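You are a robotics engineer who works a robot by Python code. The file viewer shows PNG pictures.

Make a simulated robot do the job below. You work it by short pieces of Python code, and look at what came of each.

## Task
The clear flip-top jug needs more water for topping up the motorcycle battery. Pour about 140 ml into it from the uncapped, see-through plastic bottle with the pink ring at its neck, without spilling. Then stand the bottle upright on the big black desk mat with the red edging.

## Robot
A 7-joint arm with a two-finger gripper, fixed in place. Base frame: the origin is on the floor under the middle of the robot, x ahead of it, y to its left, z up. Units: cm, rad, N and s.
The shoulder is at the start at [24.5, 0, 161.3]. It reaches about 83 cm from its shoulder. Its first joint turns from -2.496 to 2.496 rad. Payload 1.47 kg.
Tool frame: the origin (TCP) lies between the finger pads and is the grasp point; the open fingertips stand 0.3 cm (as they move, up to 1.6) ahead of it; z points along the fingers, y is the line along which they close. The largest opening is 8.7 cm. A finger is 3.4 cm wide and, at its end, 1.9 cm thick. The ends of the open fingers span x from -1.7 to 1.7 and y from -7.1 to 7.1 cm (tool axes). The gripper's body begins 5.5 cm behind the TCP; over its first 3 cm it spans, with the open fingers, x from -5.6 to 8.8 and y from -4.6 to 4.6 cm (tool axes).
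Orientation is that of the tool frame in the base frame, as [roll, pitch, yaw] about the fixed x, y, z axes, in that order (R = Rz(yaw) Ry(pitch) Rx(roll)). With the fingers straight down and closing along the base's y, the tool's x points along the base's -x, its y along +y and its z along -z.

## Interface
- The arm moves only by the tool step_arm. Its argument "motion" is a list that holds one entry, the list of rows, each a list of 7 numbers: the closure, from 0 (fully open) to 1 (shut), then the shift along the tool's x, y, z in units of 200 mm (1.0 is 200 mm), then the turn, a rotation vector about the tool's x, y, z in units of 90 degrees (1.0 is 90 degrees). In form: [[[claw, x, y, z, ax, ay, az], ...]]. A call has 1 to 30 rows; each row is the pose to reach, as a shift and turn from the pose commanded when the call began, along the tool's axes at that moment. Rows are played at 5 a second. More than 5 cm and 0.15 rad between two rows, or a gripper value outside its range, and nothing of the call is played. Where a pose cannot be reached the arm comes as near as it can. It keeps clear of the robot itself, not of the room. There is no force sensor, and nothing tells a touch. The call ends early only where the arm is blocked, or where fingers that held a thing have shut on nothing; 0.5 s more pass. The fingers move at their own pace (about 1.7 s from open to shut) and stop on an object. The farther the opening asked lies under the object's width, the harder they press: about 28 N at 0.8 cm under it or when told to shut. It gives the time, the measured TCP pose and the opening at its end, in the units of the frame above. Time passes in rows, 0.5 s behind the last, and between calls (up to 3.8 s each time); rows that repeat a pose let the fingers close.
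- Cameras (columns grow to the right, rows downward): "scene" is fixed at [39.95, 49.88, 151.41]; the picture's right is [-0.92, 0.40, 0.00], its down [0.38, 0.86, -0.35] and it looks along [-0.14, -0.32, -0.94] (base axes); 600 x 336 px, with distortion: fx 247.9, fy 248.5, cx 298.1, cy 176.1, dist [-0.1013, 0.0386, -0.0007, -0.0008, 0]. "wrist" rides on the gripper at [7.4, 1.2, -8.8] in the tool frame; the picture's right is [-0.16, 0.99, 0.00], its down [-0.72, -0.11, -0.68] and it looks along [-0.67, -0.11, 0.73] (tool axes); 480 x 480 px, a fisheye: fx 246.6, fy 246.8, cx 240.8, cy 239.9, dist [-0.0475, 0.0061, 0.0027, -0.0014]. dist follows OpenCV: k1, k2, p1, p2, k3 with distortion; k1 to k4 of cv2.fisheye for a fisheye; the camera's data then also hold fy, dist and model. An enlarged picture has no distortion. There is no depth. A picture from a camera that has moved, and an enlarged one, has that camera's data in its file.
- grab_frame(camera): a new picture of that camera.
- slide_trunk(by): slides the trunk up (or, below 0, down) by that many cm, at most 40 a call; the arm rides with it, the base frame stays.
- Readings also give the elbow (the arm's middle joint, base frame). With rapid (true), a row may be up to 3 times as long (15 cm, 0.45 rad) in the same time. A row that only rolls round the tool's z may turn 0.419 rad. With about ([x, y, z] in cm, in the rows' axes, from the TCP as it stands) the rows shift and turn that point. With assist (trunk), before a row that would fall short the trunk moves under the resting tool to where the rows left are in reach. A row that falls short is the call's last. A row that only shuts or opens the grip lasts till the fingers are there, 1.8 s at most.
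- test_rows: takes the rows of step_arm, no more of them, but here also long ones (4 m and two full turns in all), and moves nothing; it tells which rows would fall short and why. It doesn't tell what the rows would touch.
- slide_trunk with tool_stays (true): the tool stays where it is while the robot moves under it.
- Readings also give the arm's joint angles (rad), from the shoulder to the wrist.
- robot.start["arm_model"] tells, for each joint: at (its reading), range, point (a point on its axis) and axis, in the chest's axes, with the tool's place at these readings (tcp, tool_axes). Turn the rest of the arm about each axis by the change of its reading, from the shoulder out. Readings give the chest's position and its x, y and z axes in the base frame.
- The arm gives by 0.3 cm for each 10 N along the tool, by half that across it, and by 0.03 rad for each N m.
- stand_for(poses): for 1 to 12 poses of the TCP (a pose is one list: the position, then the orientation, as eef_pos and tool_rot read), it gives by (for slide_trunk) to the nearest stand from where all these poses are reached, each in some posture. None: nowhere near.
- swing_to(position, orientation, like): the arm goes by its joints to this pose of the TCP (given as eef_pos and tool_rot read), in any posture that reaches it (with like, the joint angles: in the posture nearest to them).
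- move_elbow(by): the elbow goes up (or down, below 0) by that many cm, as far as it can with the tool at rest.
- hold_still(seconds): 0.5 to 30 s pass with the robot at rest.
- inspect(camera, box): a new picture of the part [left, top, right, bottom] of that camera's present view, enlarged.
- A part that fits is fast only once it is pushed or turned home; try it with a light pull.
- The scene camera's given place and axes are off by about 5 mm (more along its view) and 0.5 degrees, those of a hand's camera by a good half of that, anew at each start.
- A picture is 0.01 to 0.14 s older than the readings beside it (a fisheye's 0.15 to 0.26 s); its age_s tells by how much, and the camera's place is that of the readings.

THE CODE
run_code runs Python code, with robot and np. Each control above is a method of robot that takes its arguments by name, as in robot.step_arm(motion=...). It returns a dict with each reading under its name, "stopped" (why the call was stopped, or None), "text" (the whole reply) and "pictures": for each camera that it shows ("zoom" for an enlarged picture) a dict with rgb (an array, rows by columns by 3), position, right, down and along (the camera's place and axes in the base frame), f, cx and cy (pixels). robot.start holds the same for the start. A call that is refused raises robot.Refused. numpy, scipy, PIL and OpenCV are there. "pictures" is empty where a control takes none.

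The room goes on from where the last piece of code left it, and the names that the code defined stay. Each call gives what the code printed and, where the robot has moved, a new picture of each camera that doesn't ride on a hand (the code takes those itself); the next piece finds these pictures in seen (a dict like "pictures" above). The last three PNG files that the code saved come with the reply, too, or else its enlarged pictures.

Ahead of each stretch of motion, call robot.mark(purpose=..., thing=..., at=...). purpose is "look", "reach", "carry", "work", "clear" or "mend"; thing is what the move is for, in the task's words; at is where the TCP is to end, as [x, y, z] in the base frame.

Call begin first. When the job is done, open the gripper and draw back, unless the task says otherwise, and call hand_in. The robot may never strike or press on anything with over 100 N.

Request:
begin()

```text
The code runs in /workdir/runs/start0.
time: 0.0
eef_pos: [13.88, 34.44, 118.5]
tool_rot: [3.14, 0.001, 3.141]
width: 8.68
joint angles: [-1.431, 0.159, -0.63, 0.405, -1.283, -0.686, 1.381]
elbow: [11.05, 18.81, 136.55]
trunk travel left (down, up): [-90.3, 33.7]
chest position: [0.01, 0.03, 152.72]
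chest axes: [[1.0, 0.0004, 0.0], [-0.0004, 1.0, 0.0], [0.0, 0.0, 1.0]]
at 0 s; pictures: scene
```

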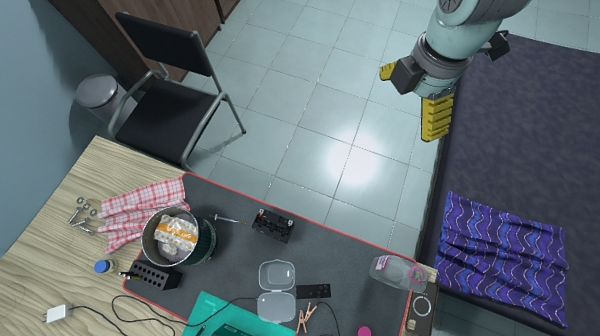

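```python
from PIL import Image
import cv2, json
print({k:(v if k!='pictures' else None) for k,v in robot.start.items()})
r=robot.grab_frame(camera="wrist")
print(r['text'])
w=r['pictures']['wrist']
print({k:v for k,v in w.items() if k!='rgb'})
Image.fromarray(w['rgb']).resize((960,960),Image.LANCZOS).save('w0.png')
r=robot.inspect(camera="scene",box=[0,0,600,336])
z=r['pictures']['zoom']; print(z['rgb'].shape,{k:v for k,v in z.items() if k!='rgb'})
Image.fromarray(z['rgb']).save('z0.png')
r=robot.inspect(camera="scene",box=[350,230,450,330])
z=r['pictures']['zoom']; print(z['rgb'].shape,{k:v for k,v in z.items() if k!='rgb'})
Image.fromarray(z['rgb']).save('z1.png')
```

```text
{'stopped': None, 'text': 'time: 0.0\neef_pos: [13.88, 34.44, 118.5]\ntool_rot: [3.14, 0.001, 3.141]\nwidth: 8.68\njoint angles: [-1.431, 0.159, -0.63, 0.405, -1.283, -0.686, 1.381]\nelbow: [11.05, 18.81, 136.55]\ntrunk travel left (down, up): [-90.3, 33.7]\nchest position: [0.01, 0.03, 152.72]\nchest axes: [[1.0, 0.0004, 0.0], [-0.0004, 1.0, 0.0], [0.0, 0.0, 1.0]]', 'time': 0.0, 'eef_pos': [13.88, 34.44, 118.5], 'tool_rot': [3.14, 0.001, 3.141], 'width': 8.68, 'joint angles': [-1.431, 0.159, -0.63, 0.405, -1.283, -0.686, 1.381], 'elbow': [11.05, 18.81, 136.55], 'trunk travel left (down, up)': [-90.3, 33.7], 'chest position': [0.01, 0.03, 152.72], 'chest axes': [[1.0, 0.0004, 0.0], [-0.0004, 1.0, 0.0], [0.0, 0.0, 1.0]], 'pictures': None, 'arm_model': {'at': [-1.431, 0.159, -0.62989, 0.40422, -1.28317, -0.68661, 1.3809], 'range': [[-2.46091, 2.46091], [-0.41888, 0.64577], [-0.62832, 0.62832], [-0.29671, 0.64577], [-2.86234, 2.86234], [-0.68068, 0.68068], [-3.00197, 3.00197]], 'point': [[24.5, 0.0, 8.5], [24.81, 2.19, -9.1], [22.61, 6.43, -16.64], [10.97, 18.7, -16.0], [11.75, 22.77, -13.79], [13.98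, 34.39, -16.06], [13.98, 34.4, -22.06]], 'axis': [[0.0, 0.0, -1.0], [2.9707, -0.418, 0.0], [-0.2476, -1.7596, -0.9178], [1.4551, 1.5601, -3.3836], [0.1662, 0.8664, 0.4709], [2.9463, -0.5653, 0.0001], [0.0003, 0.0012, -1.0]], 'slides': [False, False, False, False, False, False, False], 'tcp': [13.98, 34.41, -34.3], 'tool_axes': [[-1.0, -0.0003, -0.0003], [-0.0003, 1.0, 0.0012], [0.0003, 0.0012, -1.0]]}}
taken
{'position': array([  6.58,  35.51, 127.31]), 'right': array([0.1582, 0.9874, 0.0016]), 'down': array([ 0.7239, -0.1171,  0.68  ]), 'along': array([ 0.6715, -0.1065, -0.7333]), 'f': 246.6, 'cx': 240.8, 'cy': 239.9, 'fy': 246.8, 'dist': array([-0.0475,  0.0061,  0.0027, -0.0014]), 'model': 'fisheye', 'age_s': 0.251}
(332, 600, 3) {'position': array([ 39.95,  49.88, 151.41]), 'right': array([-0.916 ,  0.4011,  0.    ]), 'down': array([ 0.3763,  0.8595, -0.3458]), 'along': array([-0.1387, -0.3167, -0.9383]), 'f': 232.7, 'cx': 297.3, 'cy': 173.3, 'age_s': 0.07}
(332, 600, 3) {'position': array([ 39.95,  49.88, 151.41]), 'right': array([-0.916 ,  0.4011,  0.    ]), 'down': array([ 0.3763,  0.8595, -0.3458]), 'along': array([-0.1387, -0.3167, -0.9383]), 'f': 752.7, 'cx': -25.6, 'cy': -164.9, 'age_s': 0.07}
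at 0 s; pictures: w0.png, z0.png, z1.png
```

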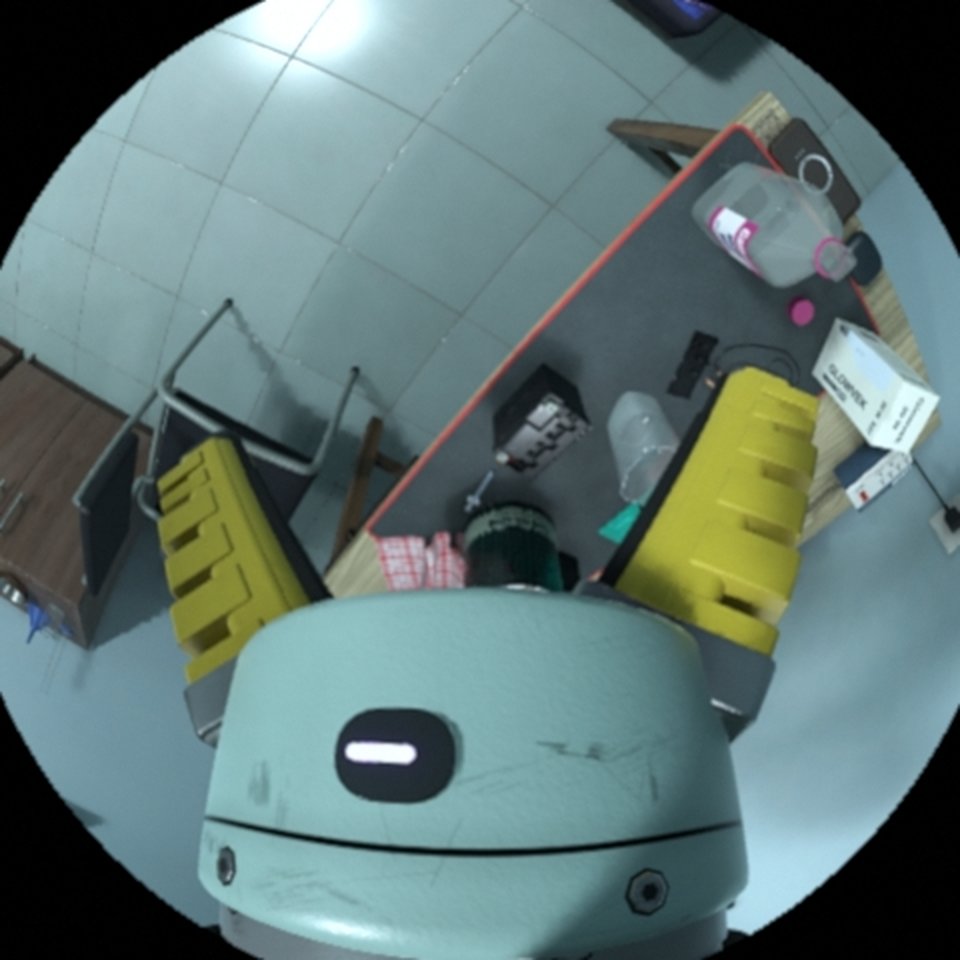

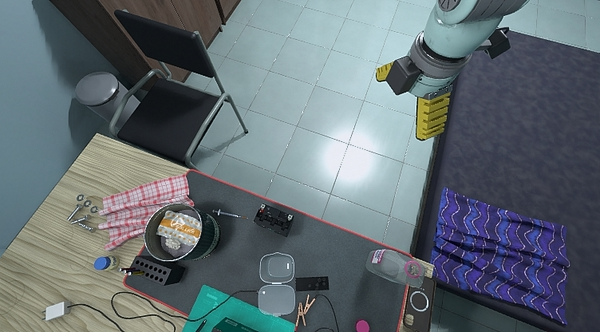

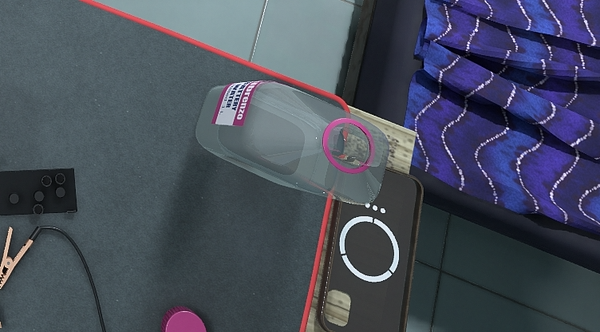

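```python
Z={}
def zoom(name,cam,box,scale=2):
    r=robot.inspect(camera=cam,box=box)
    z=r['pictures']['zoom']; Z[name]=z
    im=Image.fromarray(z['rgb'])
    im.resize((im.width*scale,im.height*scale),Image.LANCZOS).save(name+'.png')
    print(name,z['rgb'].shape,{k:(np.round(v,4).tolist() if not isinstance(v,str) else v) for k,v in z.items() if k!='rgb'})
    return z
zoom('sb','scene',[355,245,445,295])
zoom('sj','scene',[215,255,340,325])
zoom('wb','wrist',[340,65,440,165])
```

```text
sb (332, 600, 3) {'position': [39.95, 49.88, 151.41], 'right': [-0.916, 0.4011, 0.0], 'down': [0.3763, 0.8595, -0.3458], 'along': [-0.1387, -0.3167, -0.9383], 'f': 1483.2, 'cx': -336.5, 'cy': -416.9, 'age_s': 0.07}
sj (332, 600, 3) {'position': [39.95, 49.88, 151.41], 'right': [-0.916, 0.4011, 0.0], 'down': [0.3763, 0.8595, -0.3458], 'along': [-0.1387, -0.3167, -0.9383], 'f': 1088.8, 'cx': 394.5, 'cy': -349.6, 'age_s': 0.07}
wb (480, 480, 3) {'position': [6.58, 35.51, 127.31], 'right': [0.1582, 0.9874, 0.0016], 'down': [0.7239, -0.1171, 0.68], 'along': [0.6715, -0.1065, -0.7333], 'f': 265.5, 'cx': -89.7, 'cy': 569.3, 'age_s': 0.251}
at 0 s; pictures: sb.png, sj.png, wb.png
```

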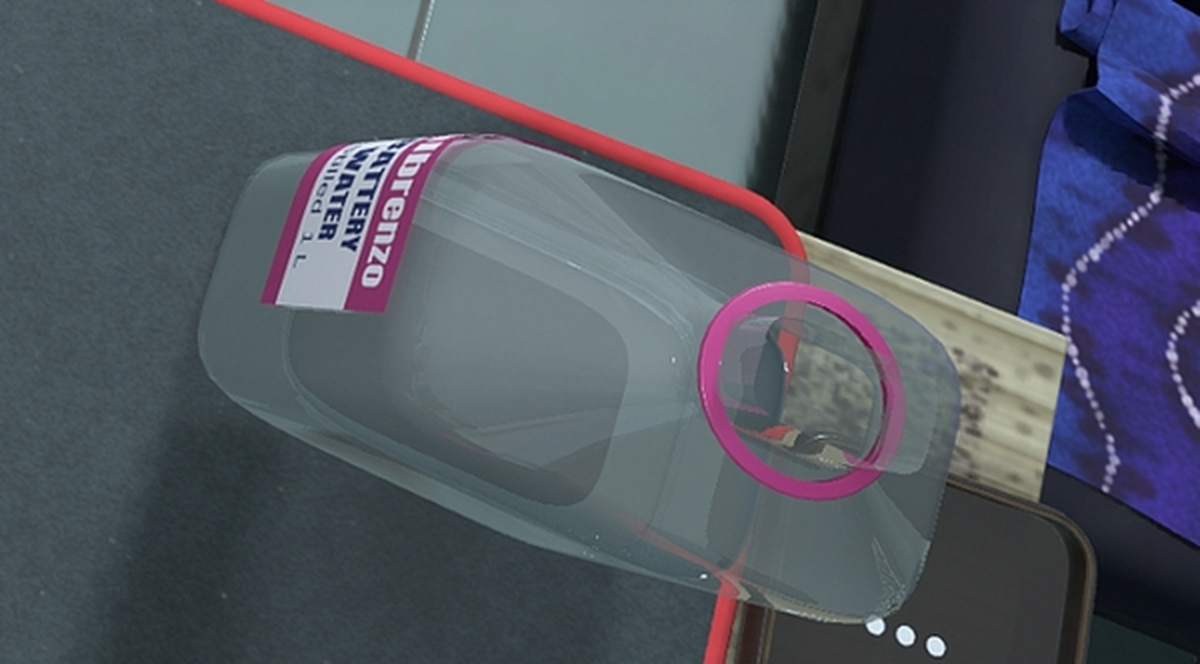

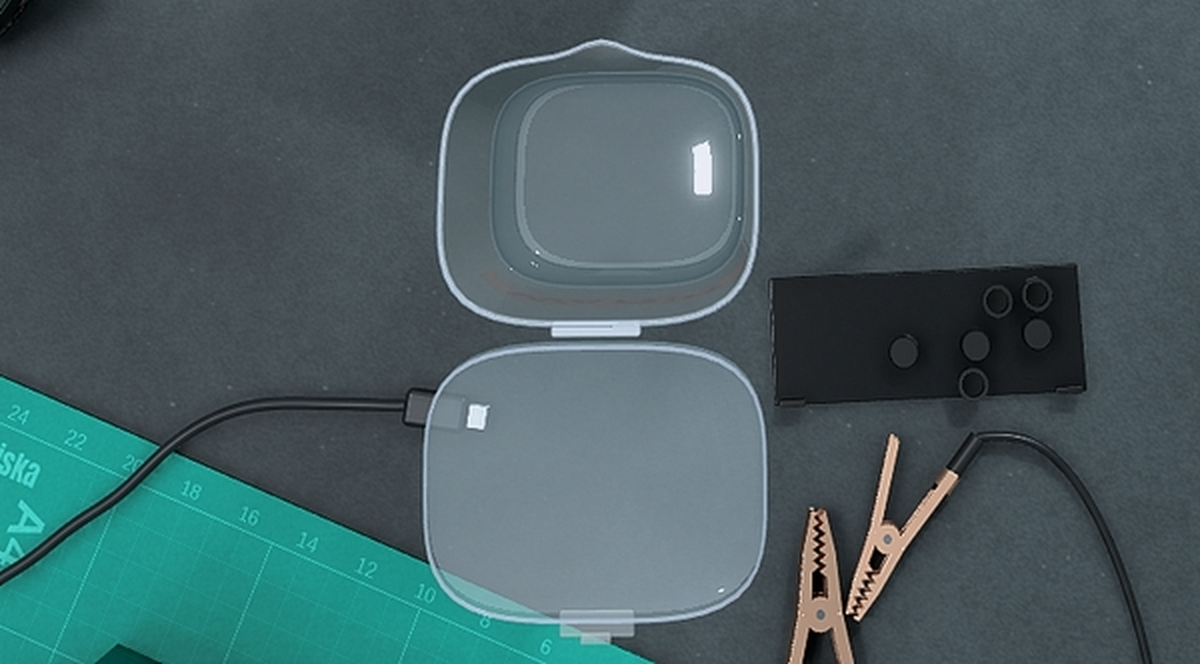

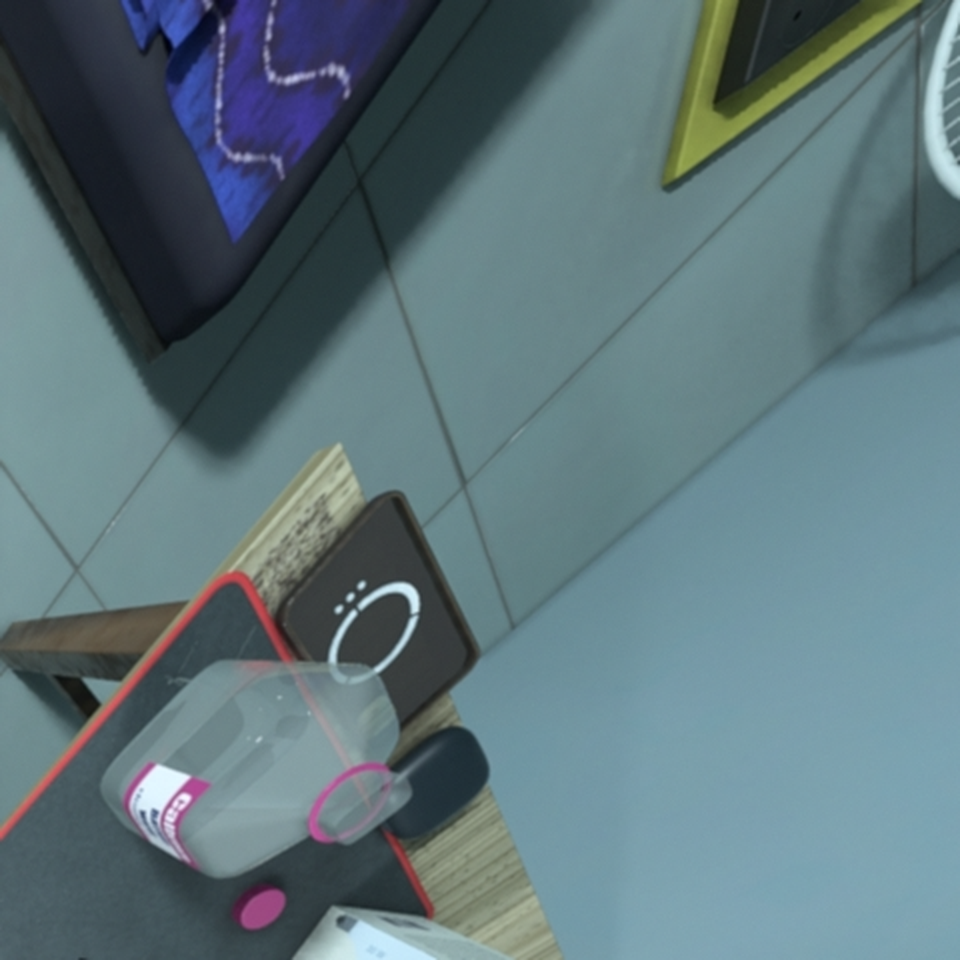

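```python
zoom('wj','wrist',[280,180,360,260])
zoom('wall','wrist',[230,50,480,300])
zoom('sall','scene',[120,166,420,336])
```

```text
wj (480, 480, 3) {'position': [6.58, 35.51, 127.31], 'right': [0.1582, 0.9874, 0.0016], 'down': [0.7239, -0.1171, 0.68], 'along': [0.6715, -0.1065, -0.7333], 'f': 1246.3, 'cx': -200.6, 'cy': 354.7, 'age_s': 0.251}
wall (480, 480, 3) {'position': [6.58, 35.51, 127.31], 'right': [0.1582, 0.9874, 0.0016], 'down': [0.7239, -0.1171, 0.68], 'along': [0.6715, -0.1065, -0.7333], 'f': 187.2, 'cx': 78.4, 'cy': 401.3, 'age_s': 0.251}
sall (332, 600, 3) {'position': [39.95, 49.88, 151.41], 'right': [-0.916, 0.4011, 0.0], 'down': [0.3763, 0.8595, -0.3458], 'along': [-0.1387, -0.3167, -0.9383], 'f': 454.5, 'cx': 355.6, 'cy': 19.0, 'age_s': 0.07}
at 0 s; pictures: wj.png, wall.png, sall.png
```

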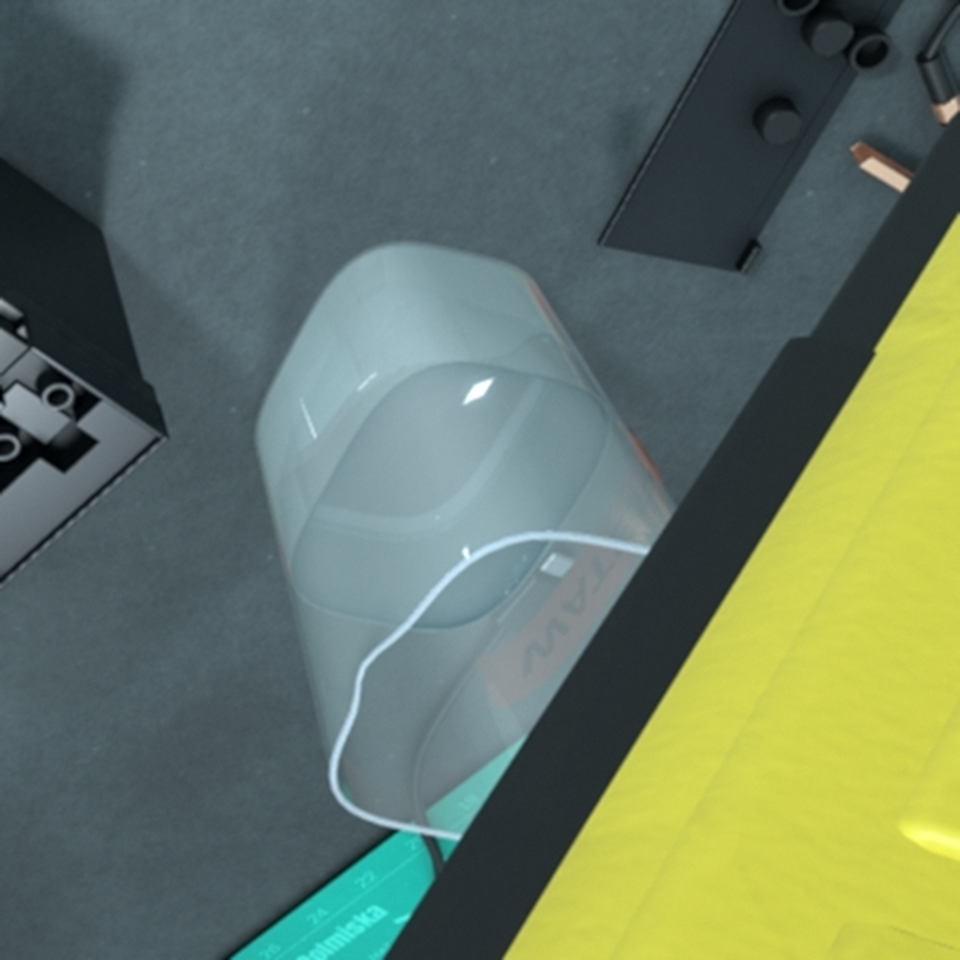

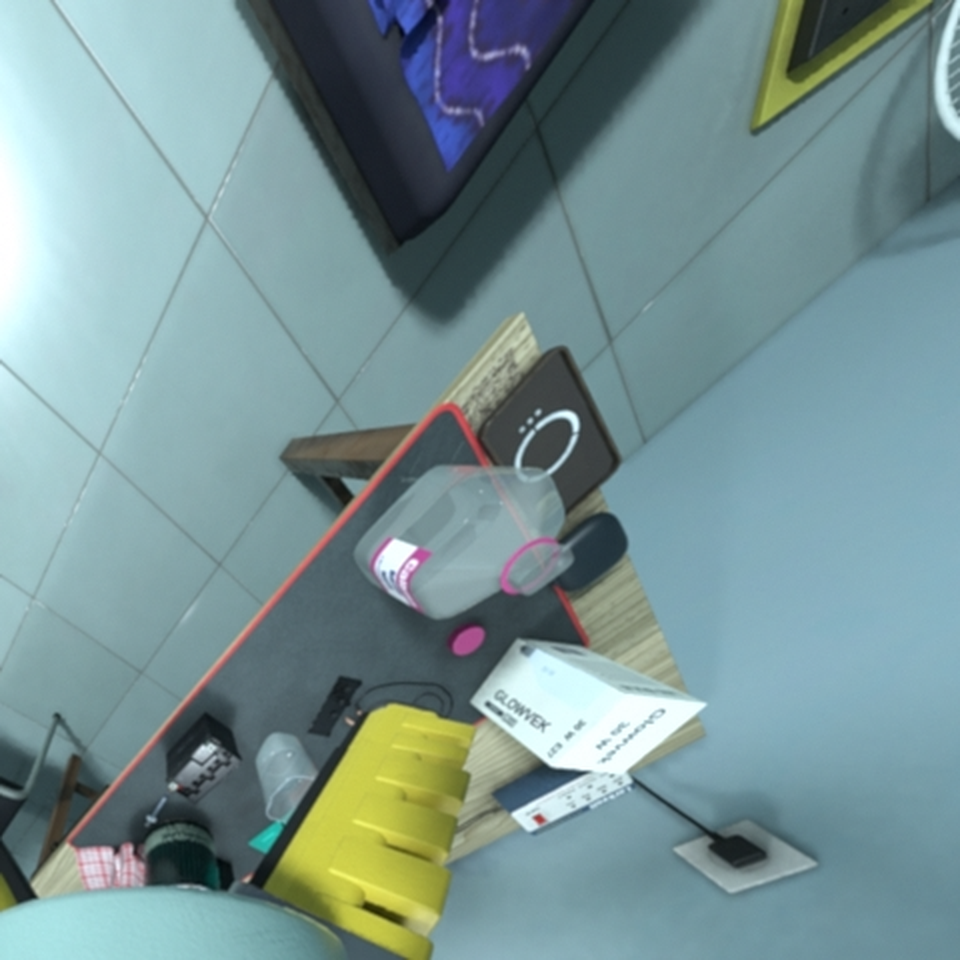

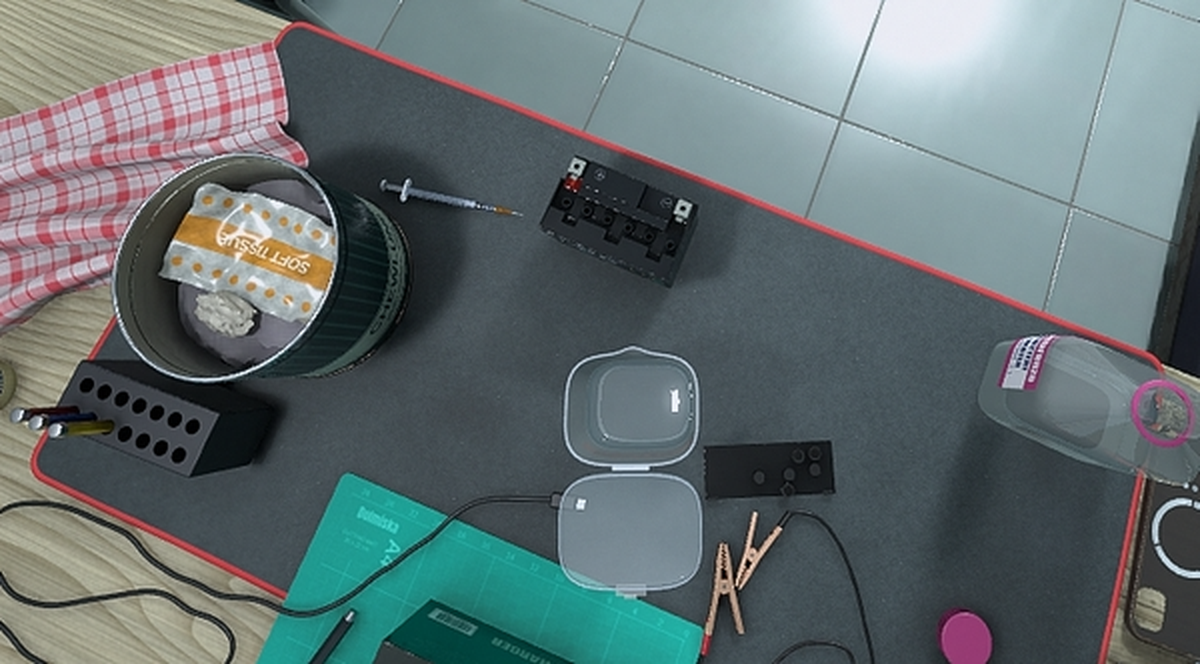

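```python
def ray(z,u,v,s=2):
    if isinstance(z,str): z=Z[z]
    u=(u+0.5)/s-0.5; v=(v+0.5)/s-0.5
    d=np.array(z['along'])+np.array(z['right'])*(u-z['cx'])/z['f']+np.array(z['down'])*(v-z['cy'])/z['f']
    return np.array(z['position'],float),d/np.linalg.norm(d)
def tri(*rs):
    A=np.zeros((3,3));b=np.zeros(3)
    for o,d in rs:
        M=np.eye(3)-np.outer(d,d);A+=M;b+=M@o
    p=np.linalg.solve(A,b)
    return p,[np.linalg.norm(np.cross(p-o,d)) for o,d in rs]
def onz(r,h):
    o,d=r; return o+d*(h-o[2])/d[2]
def proj(z,P,s=2):
    if isinstance(z,str): z=Z[z]
    Q=np.atleast_2d(P)-np.array(z['position'])
    a=Q@np.array(z['along'])
    u=z['cx']+z['f']*(Q@np.array(z['right']))/a; v=z['cy']+z['f']*(Q@np.array(z['down']))/a
    return np.stack([(u+0.5)*s-0.5,(v+0.5)*s-0.5],-1)
np.set_printoptions(precision=3,suppress=True,linewidth=150)
print('plate corner',tri(ray('sj',770,279),ray('wj',599,243)))
print('plate corner2',tri(ray('sj',776,406),ray('wj',746,272)))
print('knob',tri(ray('sj',903,351),ray('wj',778,122)))
print('usb',tri(ray('sj',477,416),ray('wj',557,566)))
print('mat corner',tri(ray('sb',785,210),ray('wb',235,575)))
print('table corner',tri(ray('sb',1066,339),ray('wb',340,444)))
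print('ring',tri(ray('sb',802,390),ray('wb',350,802)))
print('spout',tri(ray('sj',602,41),ray('wj',362,666)))
print('cap',tri(ray('sall',966,638),ray('wb',262,907)))
print('label corner',tri(ray('sb',385,312),ray('wb',200,868)), tri(ray('sb',385,312),ray('wb',211,783)))
zoom('wb2','wrist',[345,85,425,150])
zoom('sb2','scene',[380,255,436,286])
zoom('sj2','scene',[245,256,311,293])
```

```text
plate corner (array([42.656, 54.355, 75.495]), [np.float64(0.08744535324124952), np.float64(0.08744535324124825)])
plate corner2 (array([43.887, 57.797, 75.791]), [np.float64(0.017601569573696758), np.float64(0.017601569573701504)])
knob (array([39.642, 57.898, 75.969]), [np.float64(0.08230601115131303), np.float64(0.08230601115128859)])
usb (array([52.544, 54.235, 75.879]), [np.float64(0.10276640480424598), np.float64(0.10276640480426158)])
mat corner (array([ 7.566, 62.91 , 76.46 ]), [np.float64(0.1455230816311616), np.float64(0.14552308163115815)])
table corner (array([ 2.622, 68.137, 75.117]), [np.float64(0.07479403287739263), np.float64(0.07479403287739562)])
ring (array([16.936, 62.294, 94.624]), [np.float64(0.054467955164396425), np.float64(0.05446795516437455)])
spout (array([44.105, 46.159, 87.722]), [np.float64(0.1538784155505818), np.float64(0.15387841555058304)])
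cap (array([30.531, 73.122, 76.652]), [np.float64(0.018998560485457668), np.float64(0.018998560485461044)])
label corner (array([21.326, 59.039, 88.843]), [np.float64(0.08634565326312679), np.float64(0.08634565326311425)]) (array([18.588, 60.927, 82.304]), [np.float64(1.0740549637633494), np.float64(1.0740549637633392)])
wb2 (480, 480, 3) {'position': [6.58, 35.51, 127.31], 'right': [0.1582, 0.9874, 0.0016], 'down': [0.7239, -0.1171, 0.68], 'along': [0.6715, -0.1065, -0.7333], 'f': 632.6, 'cx': -304.7, 'cy': 700.4, 'age_s': 0.251}
sb2 (332, 600, 3) {'position': [39.95, 49.88, 151.41], 'right': [-0.916, 0.4011, 0.0], 'down': [0.3763, 0.8595, -0.3458], 'along': [-0.1387, -0.3167, -0.9383], 'f': 2381.1, 'cx': -797.2, 'cy': -773.1, 'age_s': 0.07}
sj2 (332, 600, 3) {'position': [39.95, 49.88, 151.41], 'right': [-0.916, 0.4011, 0.0], 'down': [0.3763, 0.8595, -0.3458], 'along': [-0.1387, -0.3167, -0.9383], 'f': 2104.1, 'cx': 474.7, 'cy': -684.8, 'age_s': 0.07}
at 0 s; pictures: wb2.png, sb2.png, sj2.png
```

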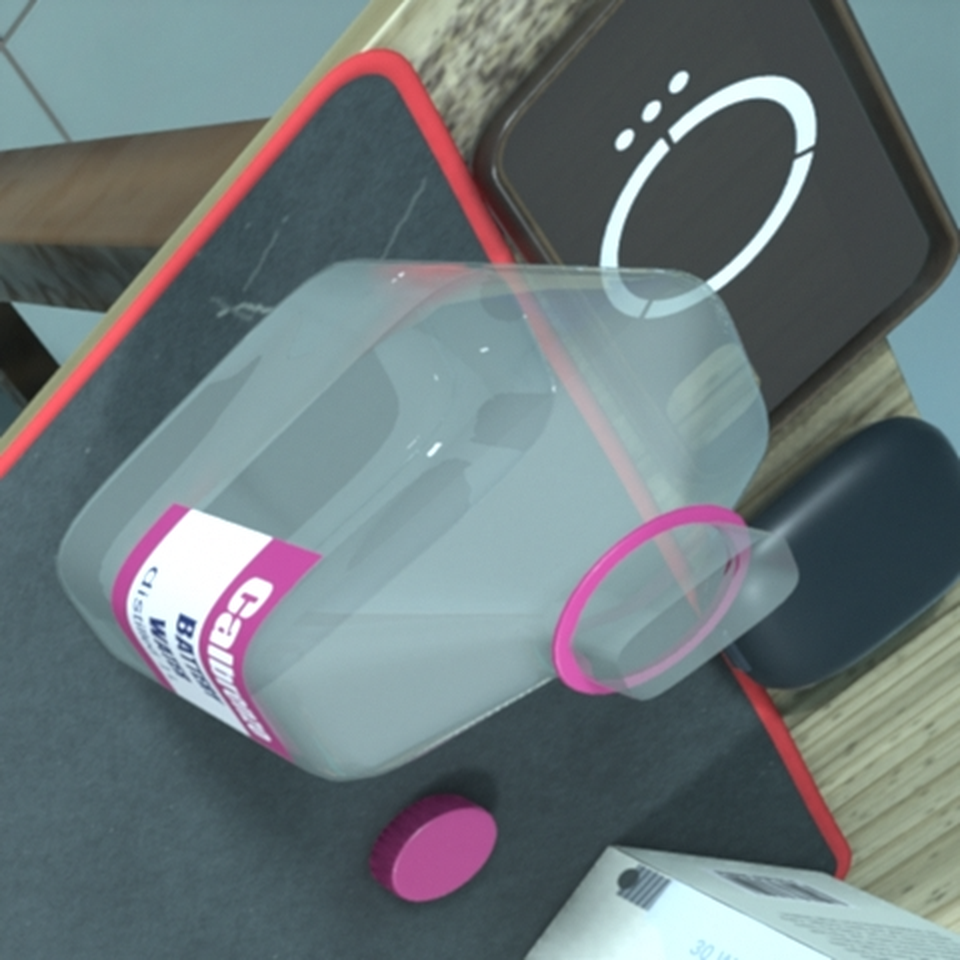

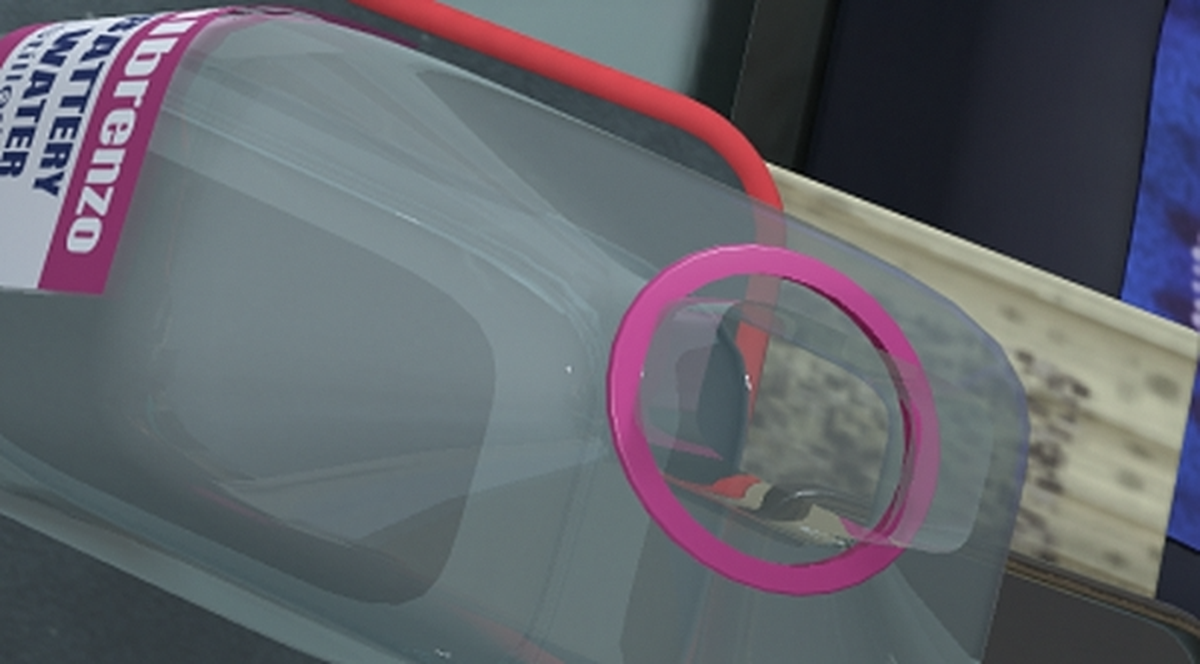

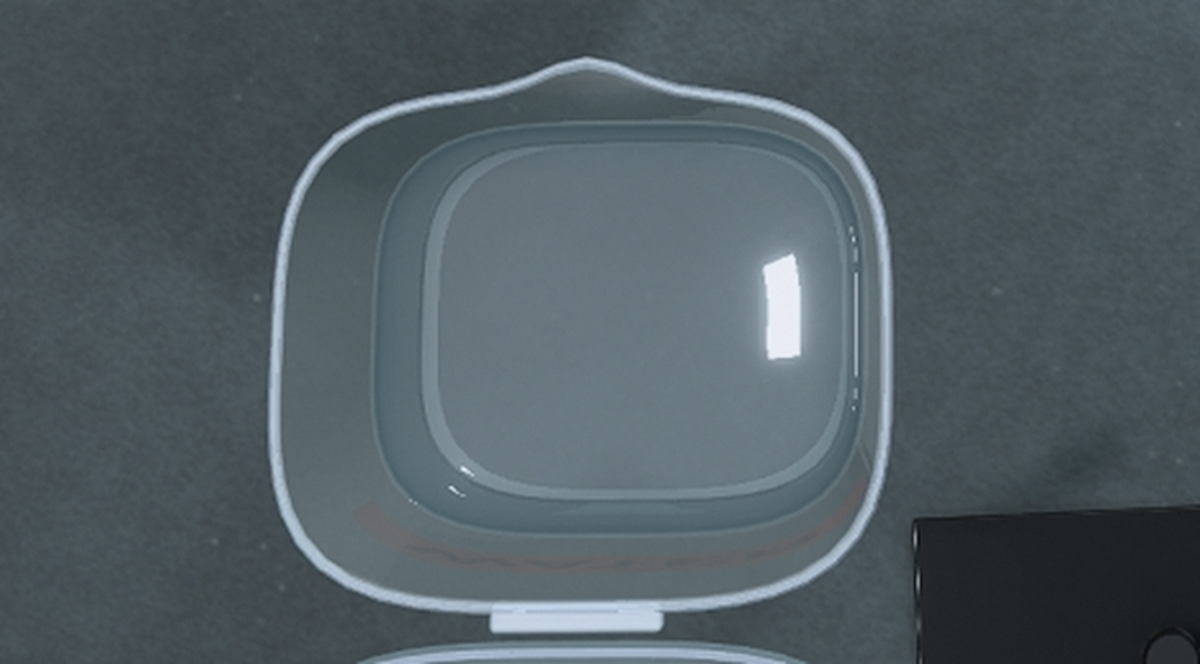

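```python
zoom('sb3','scene',[362,250,436,291])
def enh(rgb):
    g=cv2.cvtColor(rgb,cv2.COLOR_RGB2LAB)
    g[...,0]=cv2.createCLAHE(4.0,(4,4)).apply(g[...,0])
    return cv2.cvtColor(g,cv2.COLOR_LAB2RGB)
def avgzoom(name,cam,box,n=6,scale=2,e=False):
    ims=[]
    for i in range(n):
        z=robot.inspect(camera=cam,box=box)['pictures']['zoom']; ims.append(z['rgb'].astype(float))
    z=dict(z); z['rgb']=np.clip(np.mean(ims,0)+0.5,0,255).astype(np.uint8); Z[name]=z
    im=Image.fromarray(enh(z['rgb']) if e else z['rgb'])
    im.resize((im.width*scale,im.height*scale),Image.LANCZOS).save(name+'.png')
    print(name,np.std(ims,0).mean(),z['f'],z['cx'],z['cy'])
    return z
avgzoom('sb3','scene',[362,250,436,291],e=True)
avgzoom('wb2','wrist',[345,85,425,150],e=True)
for n,pts,h in [('sb',[(265,165),(200,350),(225,395)],75.5),('wb2',[(60,560),(90,630),(345,262),(110,480)],75.5),('sb',[(960,380),(900,610),(930,330),(860,622)],89),('wb2',[(680,270),(765,420),(340,780)],89)]:
    for p in pts: print(n,p,onz(ray(n,*p),h))
```

```text
sb3 (332, 600, 3) {'position': [39.95, 49.88, 151.41], 'right': [-0.916, 0.4011, 0.0], 'down': [0.3763, 0.8595, -0.3458], 'along': [-0.1387, -0.3167, -0.9383], 'f': 1809.6, 'cx': -466.1, 'cy': -547.1, 'age_s': 0.07}
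sb3 0.6629297503837787 1809.6 -466.1 -547.1
wb2 5.254628679564016 632.6 -304.7 700.4
sb (265, 165) [18.246 57.028 75.5  ]
sb (200, 350) [21.752 60.046 75.5  ]
sb (225, 395) [21.699 61.149 75.5  ]
wb2 (60, 560) [18.554 57.089 75.5  ]
wb2 (90, 630) [20.926 58.562 75.5  ]
wb2 (345, 262) [11.933 64.158 75.5  ]
wb2 (110, 480) [16.467 58.294 75.5  ]
sb (960, 380) [11.692 64.653 89.   ]
sb (900, 610) [15.067 67.596 89.   ]
sb (930, 330) [11.708 63.656 89.   ]
sb (860, 622) [15.88  67.465 89.   ]
wb2 (680, 270) [11.881 64.223 89.   ]
wb2 (765, 420) [15.156 67.66  89.   ]
wb2 (340, 780) [22.201 60.363 89.   ]
at 0 s; pictures: sb3.png, wb2.png
```

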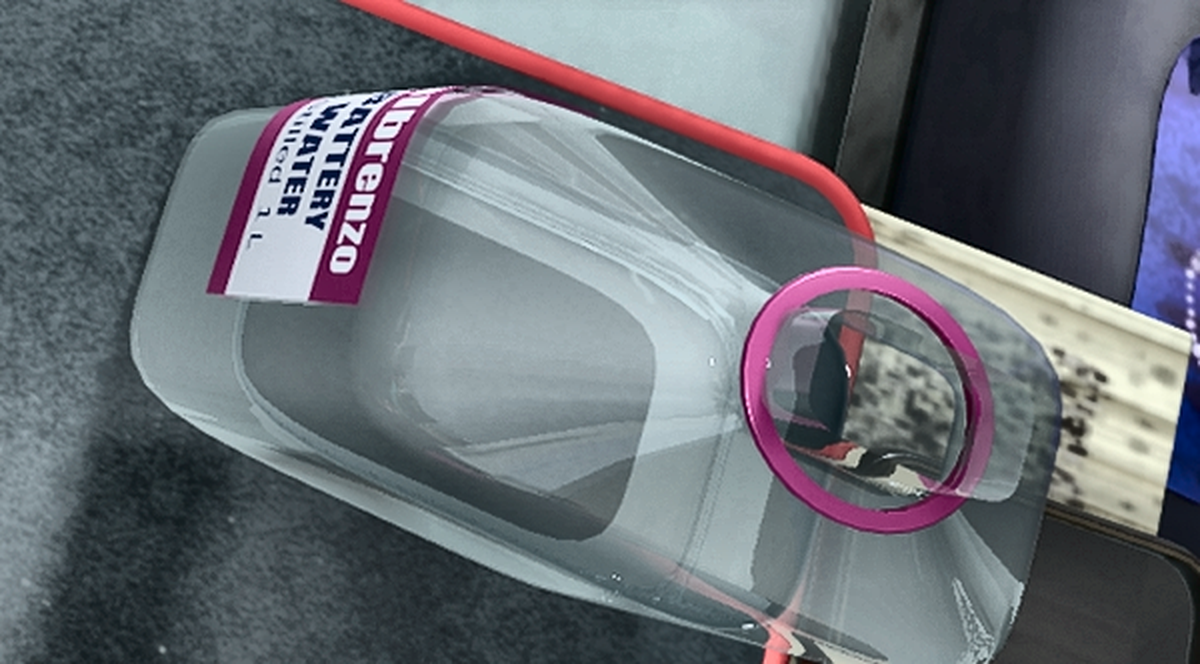

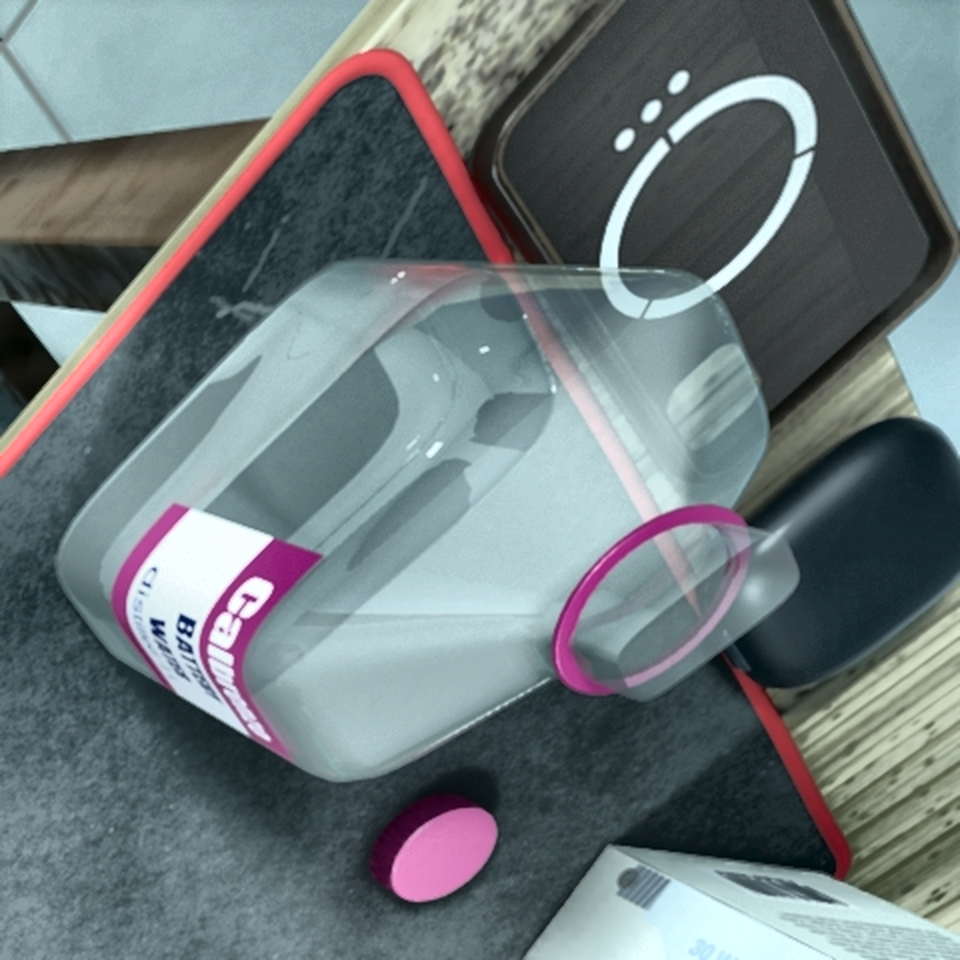

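```python
from scipy.optimize import least_squares
from scipy.spatial import ConvexHull
from scipy.spatial.transform import Rotation as Rot, Slerp
from PIL import ImageDraw
def sect(x0,y0,psi,a,b,n,h,N=160):
    t=np.linspace(0,2*np.pi,N,endpoint=False)
    c,s=np.cos(t),np.sin(t); r=(np.abs(c)**n+np.abs(s)**n)**(-1/n)
    X=a*r*c;Y=b*r*s
    return np.stack([x0+X*np.cos(psi)-Y*np.sin(psi),y0+X*np.sin(psi)+Y*np.cos(psi),np.full(N,h)],-1)
def sd(poly,pts):
    poly=np.asarray(poly,float);out=[]
    A=poly;B=np.roll(poly,-1,0);E=B-A
    for p in np.asarray(pts,float):
        t=np.clip(((p-A)*E).sum(1)/np.maximum((E*E).sum(1),1e-12),0,1)
        d=np.linalg.norm(A+t[:,None]*E-p,axis=1).min()
        s=cv2.pointPolygonTest(poly.astype(np.float32),(float(p[0]),float(p[1])),False)
        out.append(-d if s>0 else d)
    return np.array(out)
def hull(P): return P[ConvexHull(P).vertices]
obs={'sb3':[(205,125),(170,200),(137,310),(132,350),(150,390),(200,420),(330,490),(480,570),(1060,400),(1040,530),(1020,600),(1040,340),(950,280),(800,208),(600,118),(480,87),(300,100),(240,110)],
'wb2':[(58,560),(75,520),(150,435),(300,290),(345,262),(500,263),(680,270),(720,300),(768,420),(750,480),(340,780),(400,765),(550,680),(290,758),(170,690),(100,640),(65,590)]}
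Z0=75.5
def bsecs(p):
    x0,y0,psi,a,b,n,z1,s0=p
    return [sect(x0,y0,psi,a*s,b*s,n,h) for s,h in [(s0,Z0),(1,Z0+1),(1,z1),(0.33,94.3)]]
def res(p):
    P=np.vstack(bsecs(p))
    return np.concatenate([sd(hull(proj(k,P)),v) for k,v in obs.items()])
f=least_squares(res,[17,62.3,2.35,5.6,3.2,4,89,0.95],loss='soft_l1',f_scale=3,diff_step=1e-4)
print(f.x,np.round(f.fun,1))
pb=f.x
def overlay(name,curves,out=None,e=True,s=2):
    z=Z[name]; im=Image.fromarray(enh(z['rgb']) if e else z['rgb']); im=im.resize((im.width*s,im.height*s),Image.LANCZOS)
    d=ImageDraw.Draw(im); cols=['red','yellow','lime','cyan','orange','blue','magenta','white']
    for i,c in enumerate(curves):
        for u,v in proj(z,c,s): d.ellipse([u-1,v-1,u+1,v+1],fill=cols[i%8])
    im.save(out or name+'_o.png')
cs=bsecs(pb)+[sect(*pb[:3],pb[3]*.33,pb[4]*.33,pb[5],96.3),sect(*pb[:3],pb[3]-.1,pb[4]-.1,pb[5],82.5)]
overlay('sb3',cs);overlay('wb2',cs)
```

```text
[16.947 62.133  2.296  5.333  3.091  4.785 89.464  0.951] [ -1.3  -4.8  -5.9  -0.    4.4  -3.4  -0.8   7.3   0.3   3.    1.2   5.   -2.   -2.2  -2.   -1.8   4.7   1.3   2.7   1.2   1.8   0.6   3.4  -0.1
  -1.5 -13.4  -0.7  -3.5  -0.5   6.4 -11.3  -0.5   1.7   2.6   3.2]
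at 0 s; pictures: sb3_o.png, wb2_o.png
```

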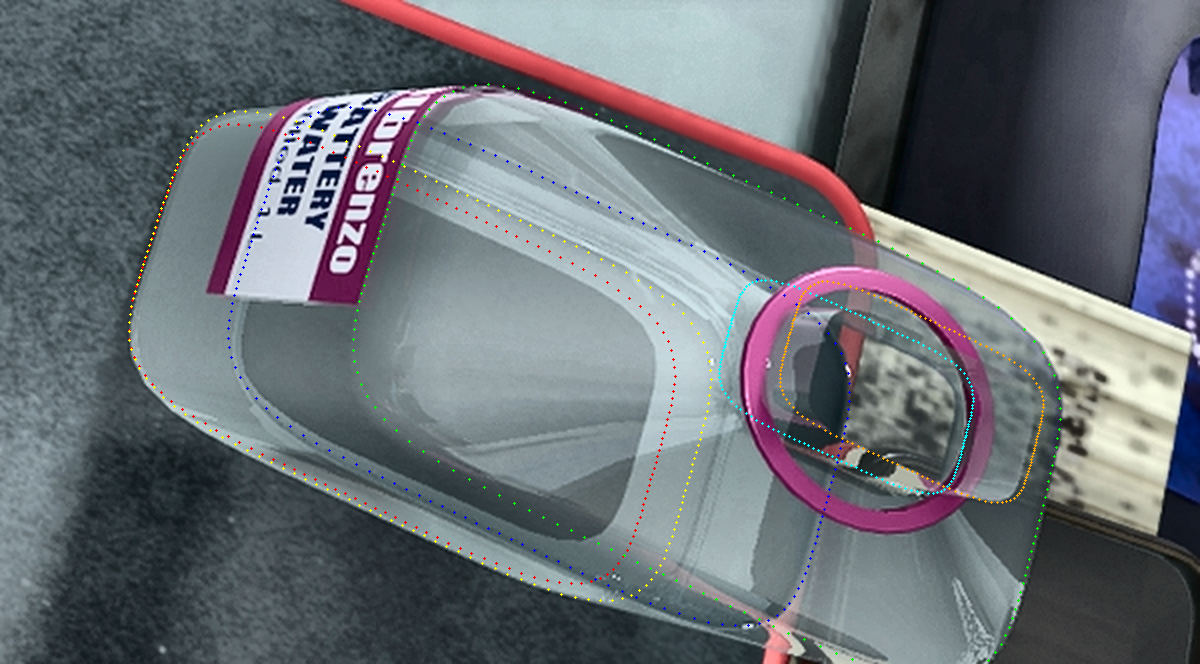

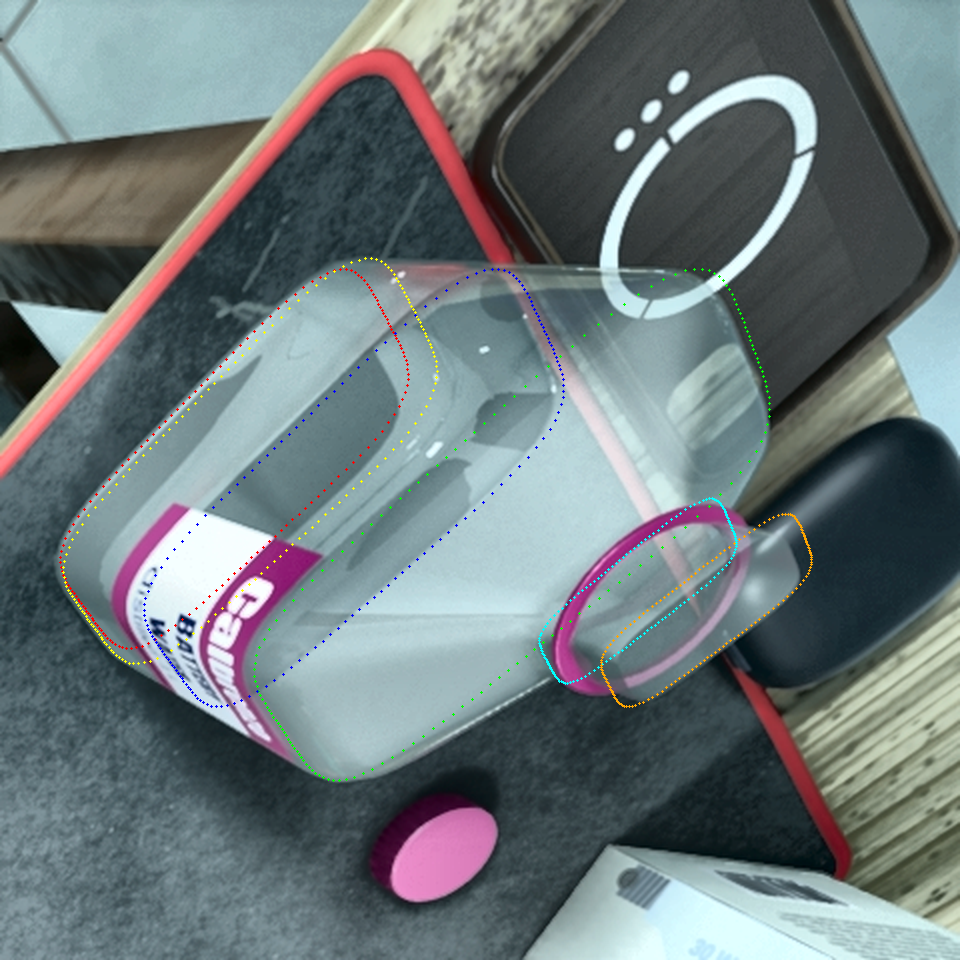

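```python
avgzoom('sj2','scene',[245,256,311,293],e=True,n=8)
avgzoom('wj','wrist',[280,180,360,260],e=True,n=4)
rim={'sj2':[(400,107),(330,145),(292,210),(276,330),(274,440),(292,525),(345,578),(430,603),(720,600),(810,572),(868,510),(886,420),(887,280),(870,190),(825,128),(760,103)],
     'wj':[(640,549),(560,536),(500,545),(455,572),(335,760),(345,802),(390,824),(450,834)]}
wat={'sj2':[(600,121),(480,130),(410,170),(380,240),(372,370),(385,465),(440,518),(560,534),(700,533),(800,510),(855,450),(866,330),(855,205),(810,148),(720,125)],
     'wj':[(294,585),(310,510),(360,420),(420,372),(470,362),(560,380),(606,415),(595,470),(545,555),(480,620),(430,630),(340,616)]}
def fitsec(o,p0,fix=None):
    def res(p):
        P=sect(*p); return np.concatenate([sd(proj(k,P),v) for k,v in o.items()])
    f=least_squares(res,p0,loss='soft_l1',f_scale=2,diff_step=1e-5)
    print(f.x,np.round(f.fun,1)); return f.x
pr=fitsec(rim,[45.8,50,-0.41,4.7,3.9,3.5,87.7])
pw=fitsec(wat,[45.8,50,-0.41,4.2,3.5,3.5,81])
cs=[sect(*pr),sect(*pw)]
overlay('sj2',cs);overlay('wj',cs)
avgzoom('wbat','wrist',[220,170,320,270],n=2)
```

```text
sj2 0.6909690804091505 2104.1 474.7 -684.8
wj 2.7984601554923207 1246.3 -200.6 354.7
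code6:7: RuntimeWarning: divide by zero encountered in power
  c,s=np.cos(t),np.sin(t); r=(np.abs(c)**n+np.abs(s)**n)**(-1/n)
code6:8: RuntimeWarning: invalid value encountered in multiply
  X=a*r*c;Y=b*r*s
[45.536 49.758 -0.405  4.277  3.338  3.568 87.865] [-0.5 -0.8 -1.4 -0.3 -0.8  0.2 -0.4  0.4 -0.1 -0.5  1.2  0.7  1.4 -1.6 -0.4 -2.4 -3.  -1.4  3.5  8.4 12.3  9.1  4.2  1.4]
[45.498 49.715 -0.411  3.817  2.975  3.596 81.035] [ -0.    0.   -1.4  -1.3  -1.4  -0.4   1.6   0.1   0.5   0.4   3.5   1.9   0.5  -0.8  -2.1   8.8   7.7   9.7  -0.2  -3.6  -5.5 -12.4  -7.3  -2.7
   0.5   3.5   7. ]
wbat 0.6551931423611111 1107.9 96.8 337.7
at 0 s; pictures: sj2_o.png, wj_o.png, wbat.png
```

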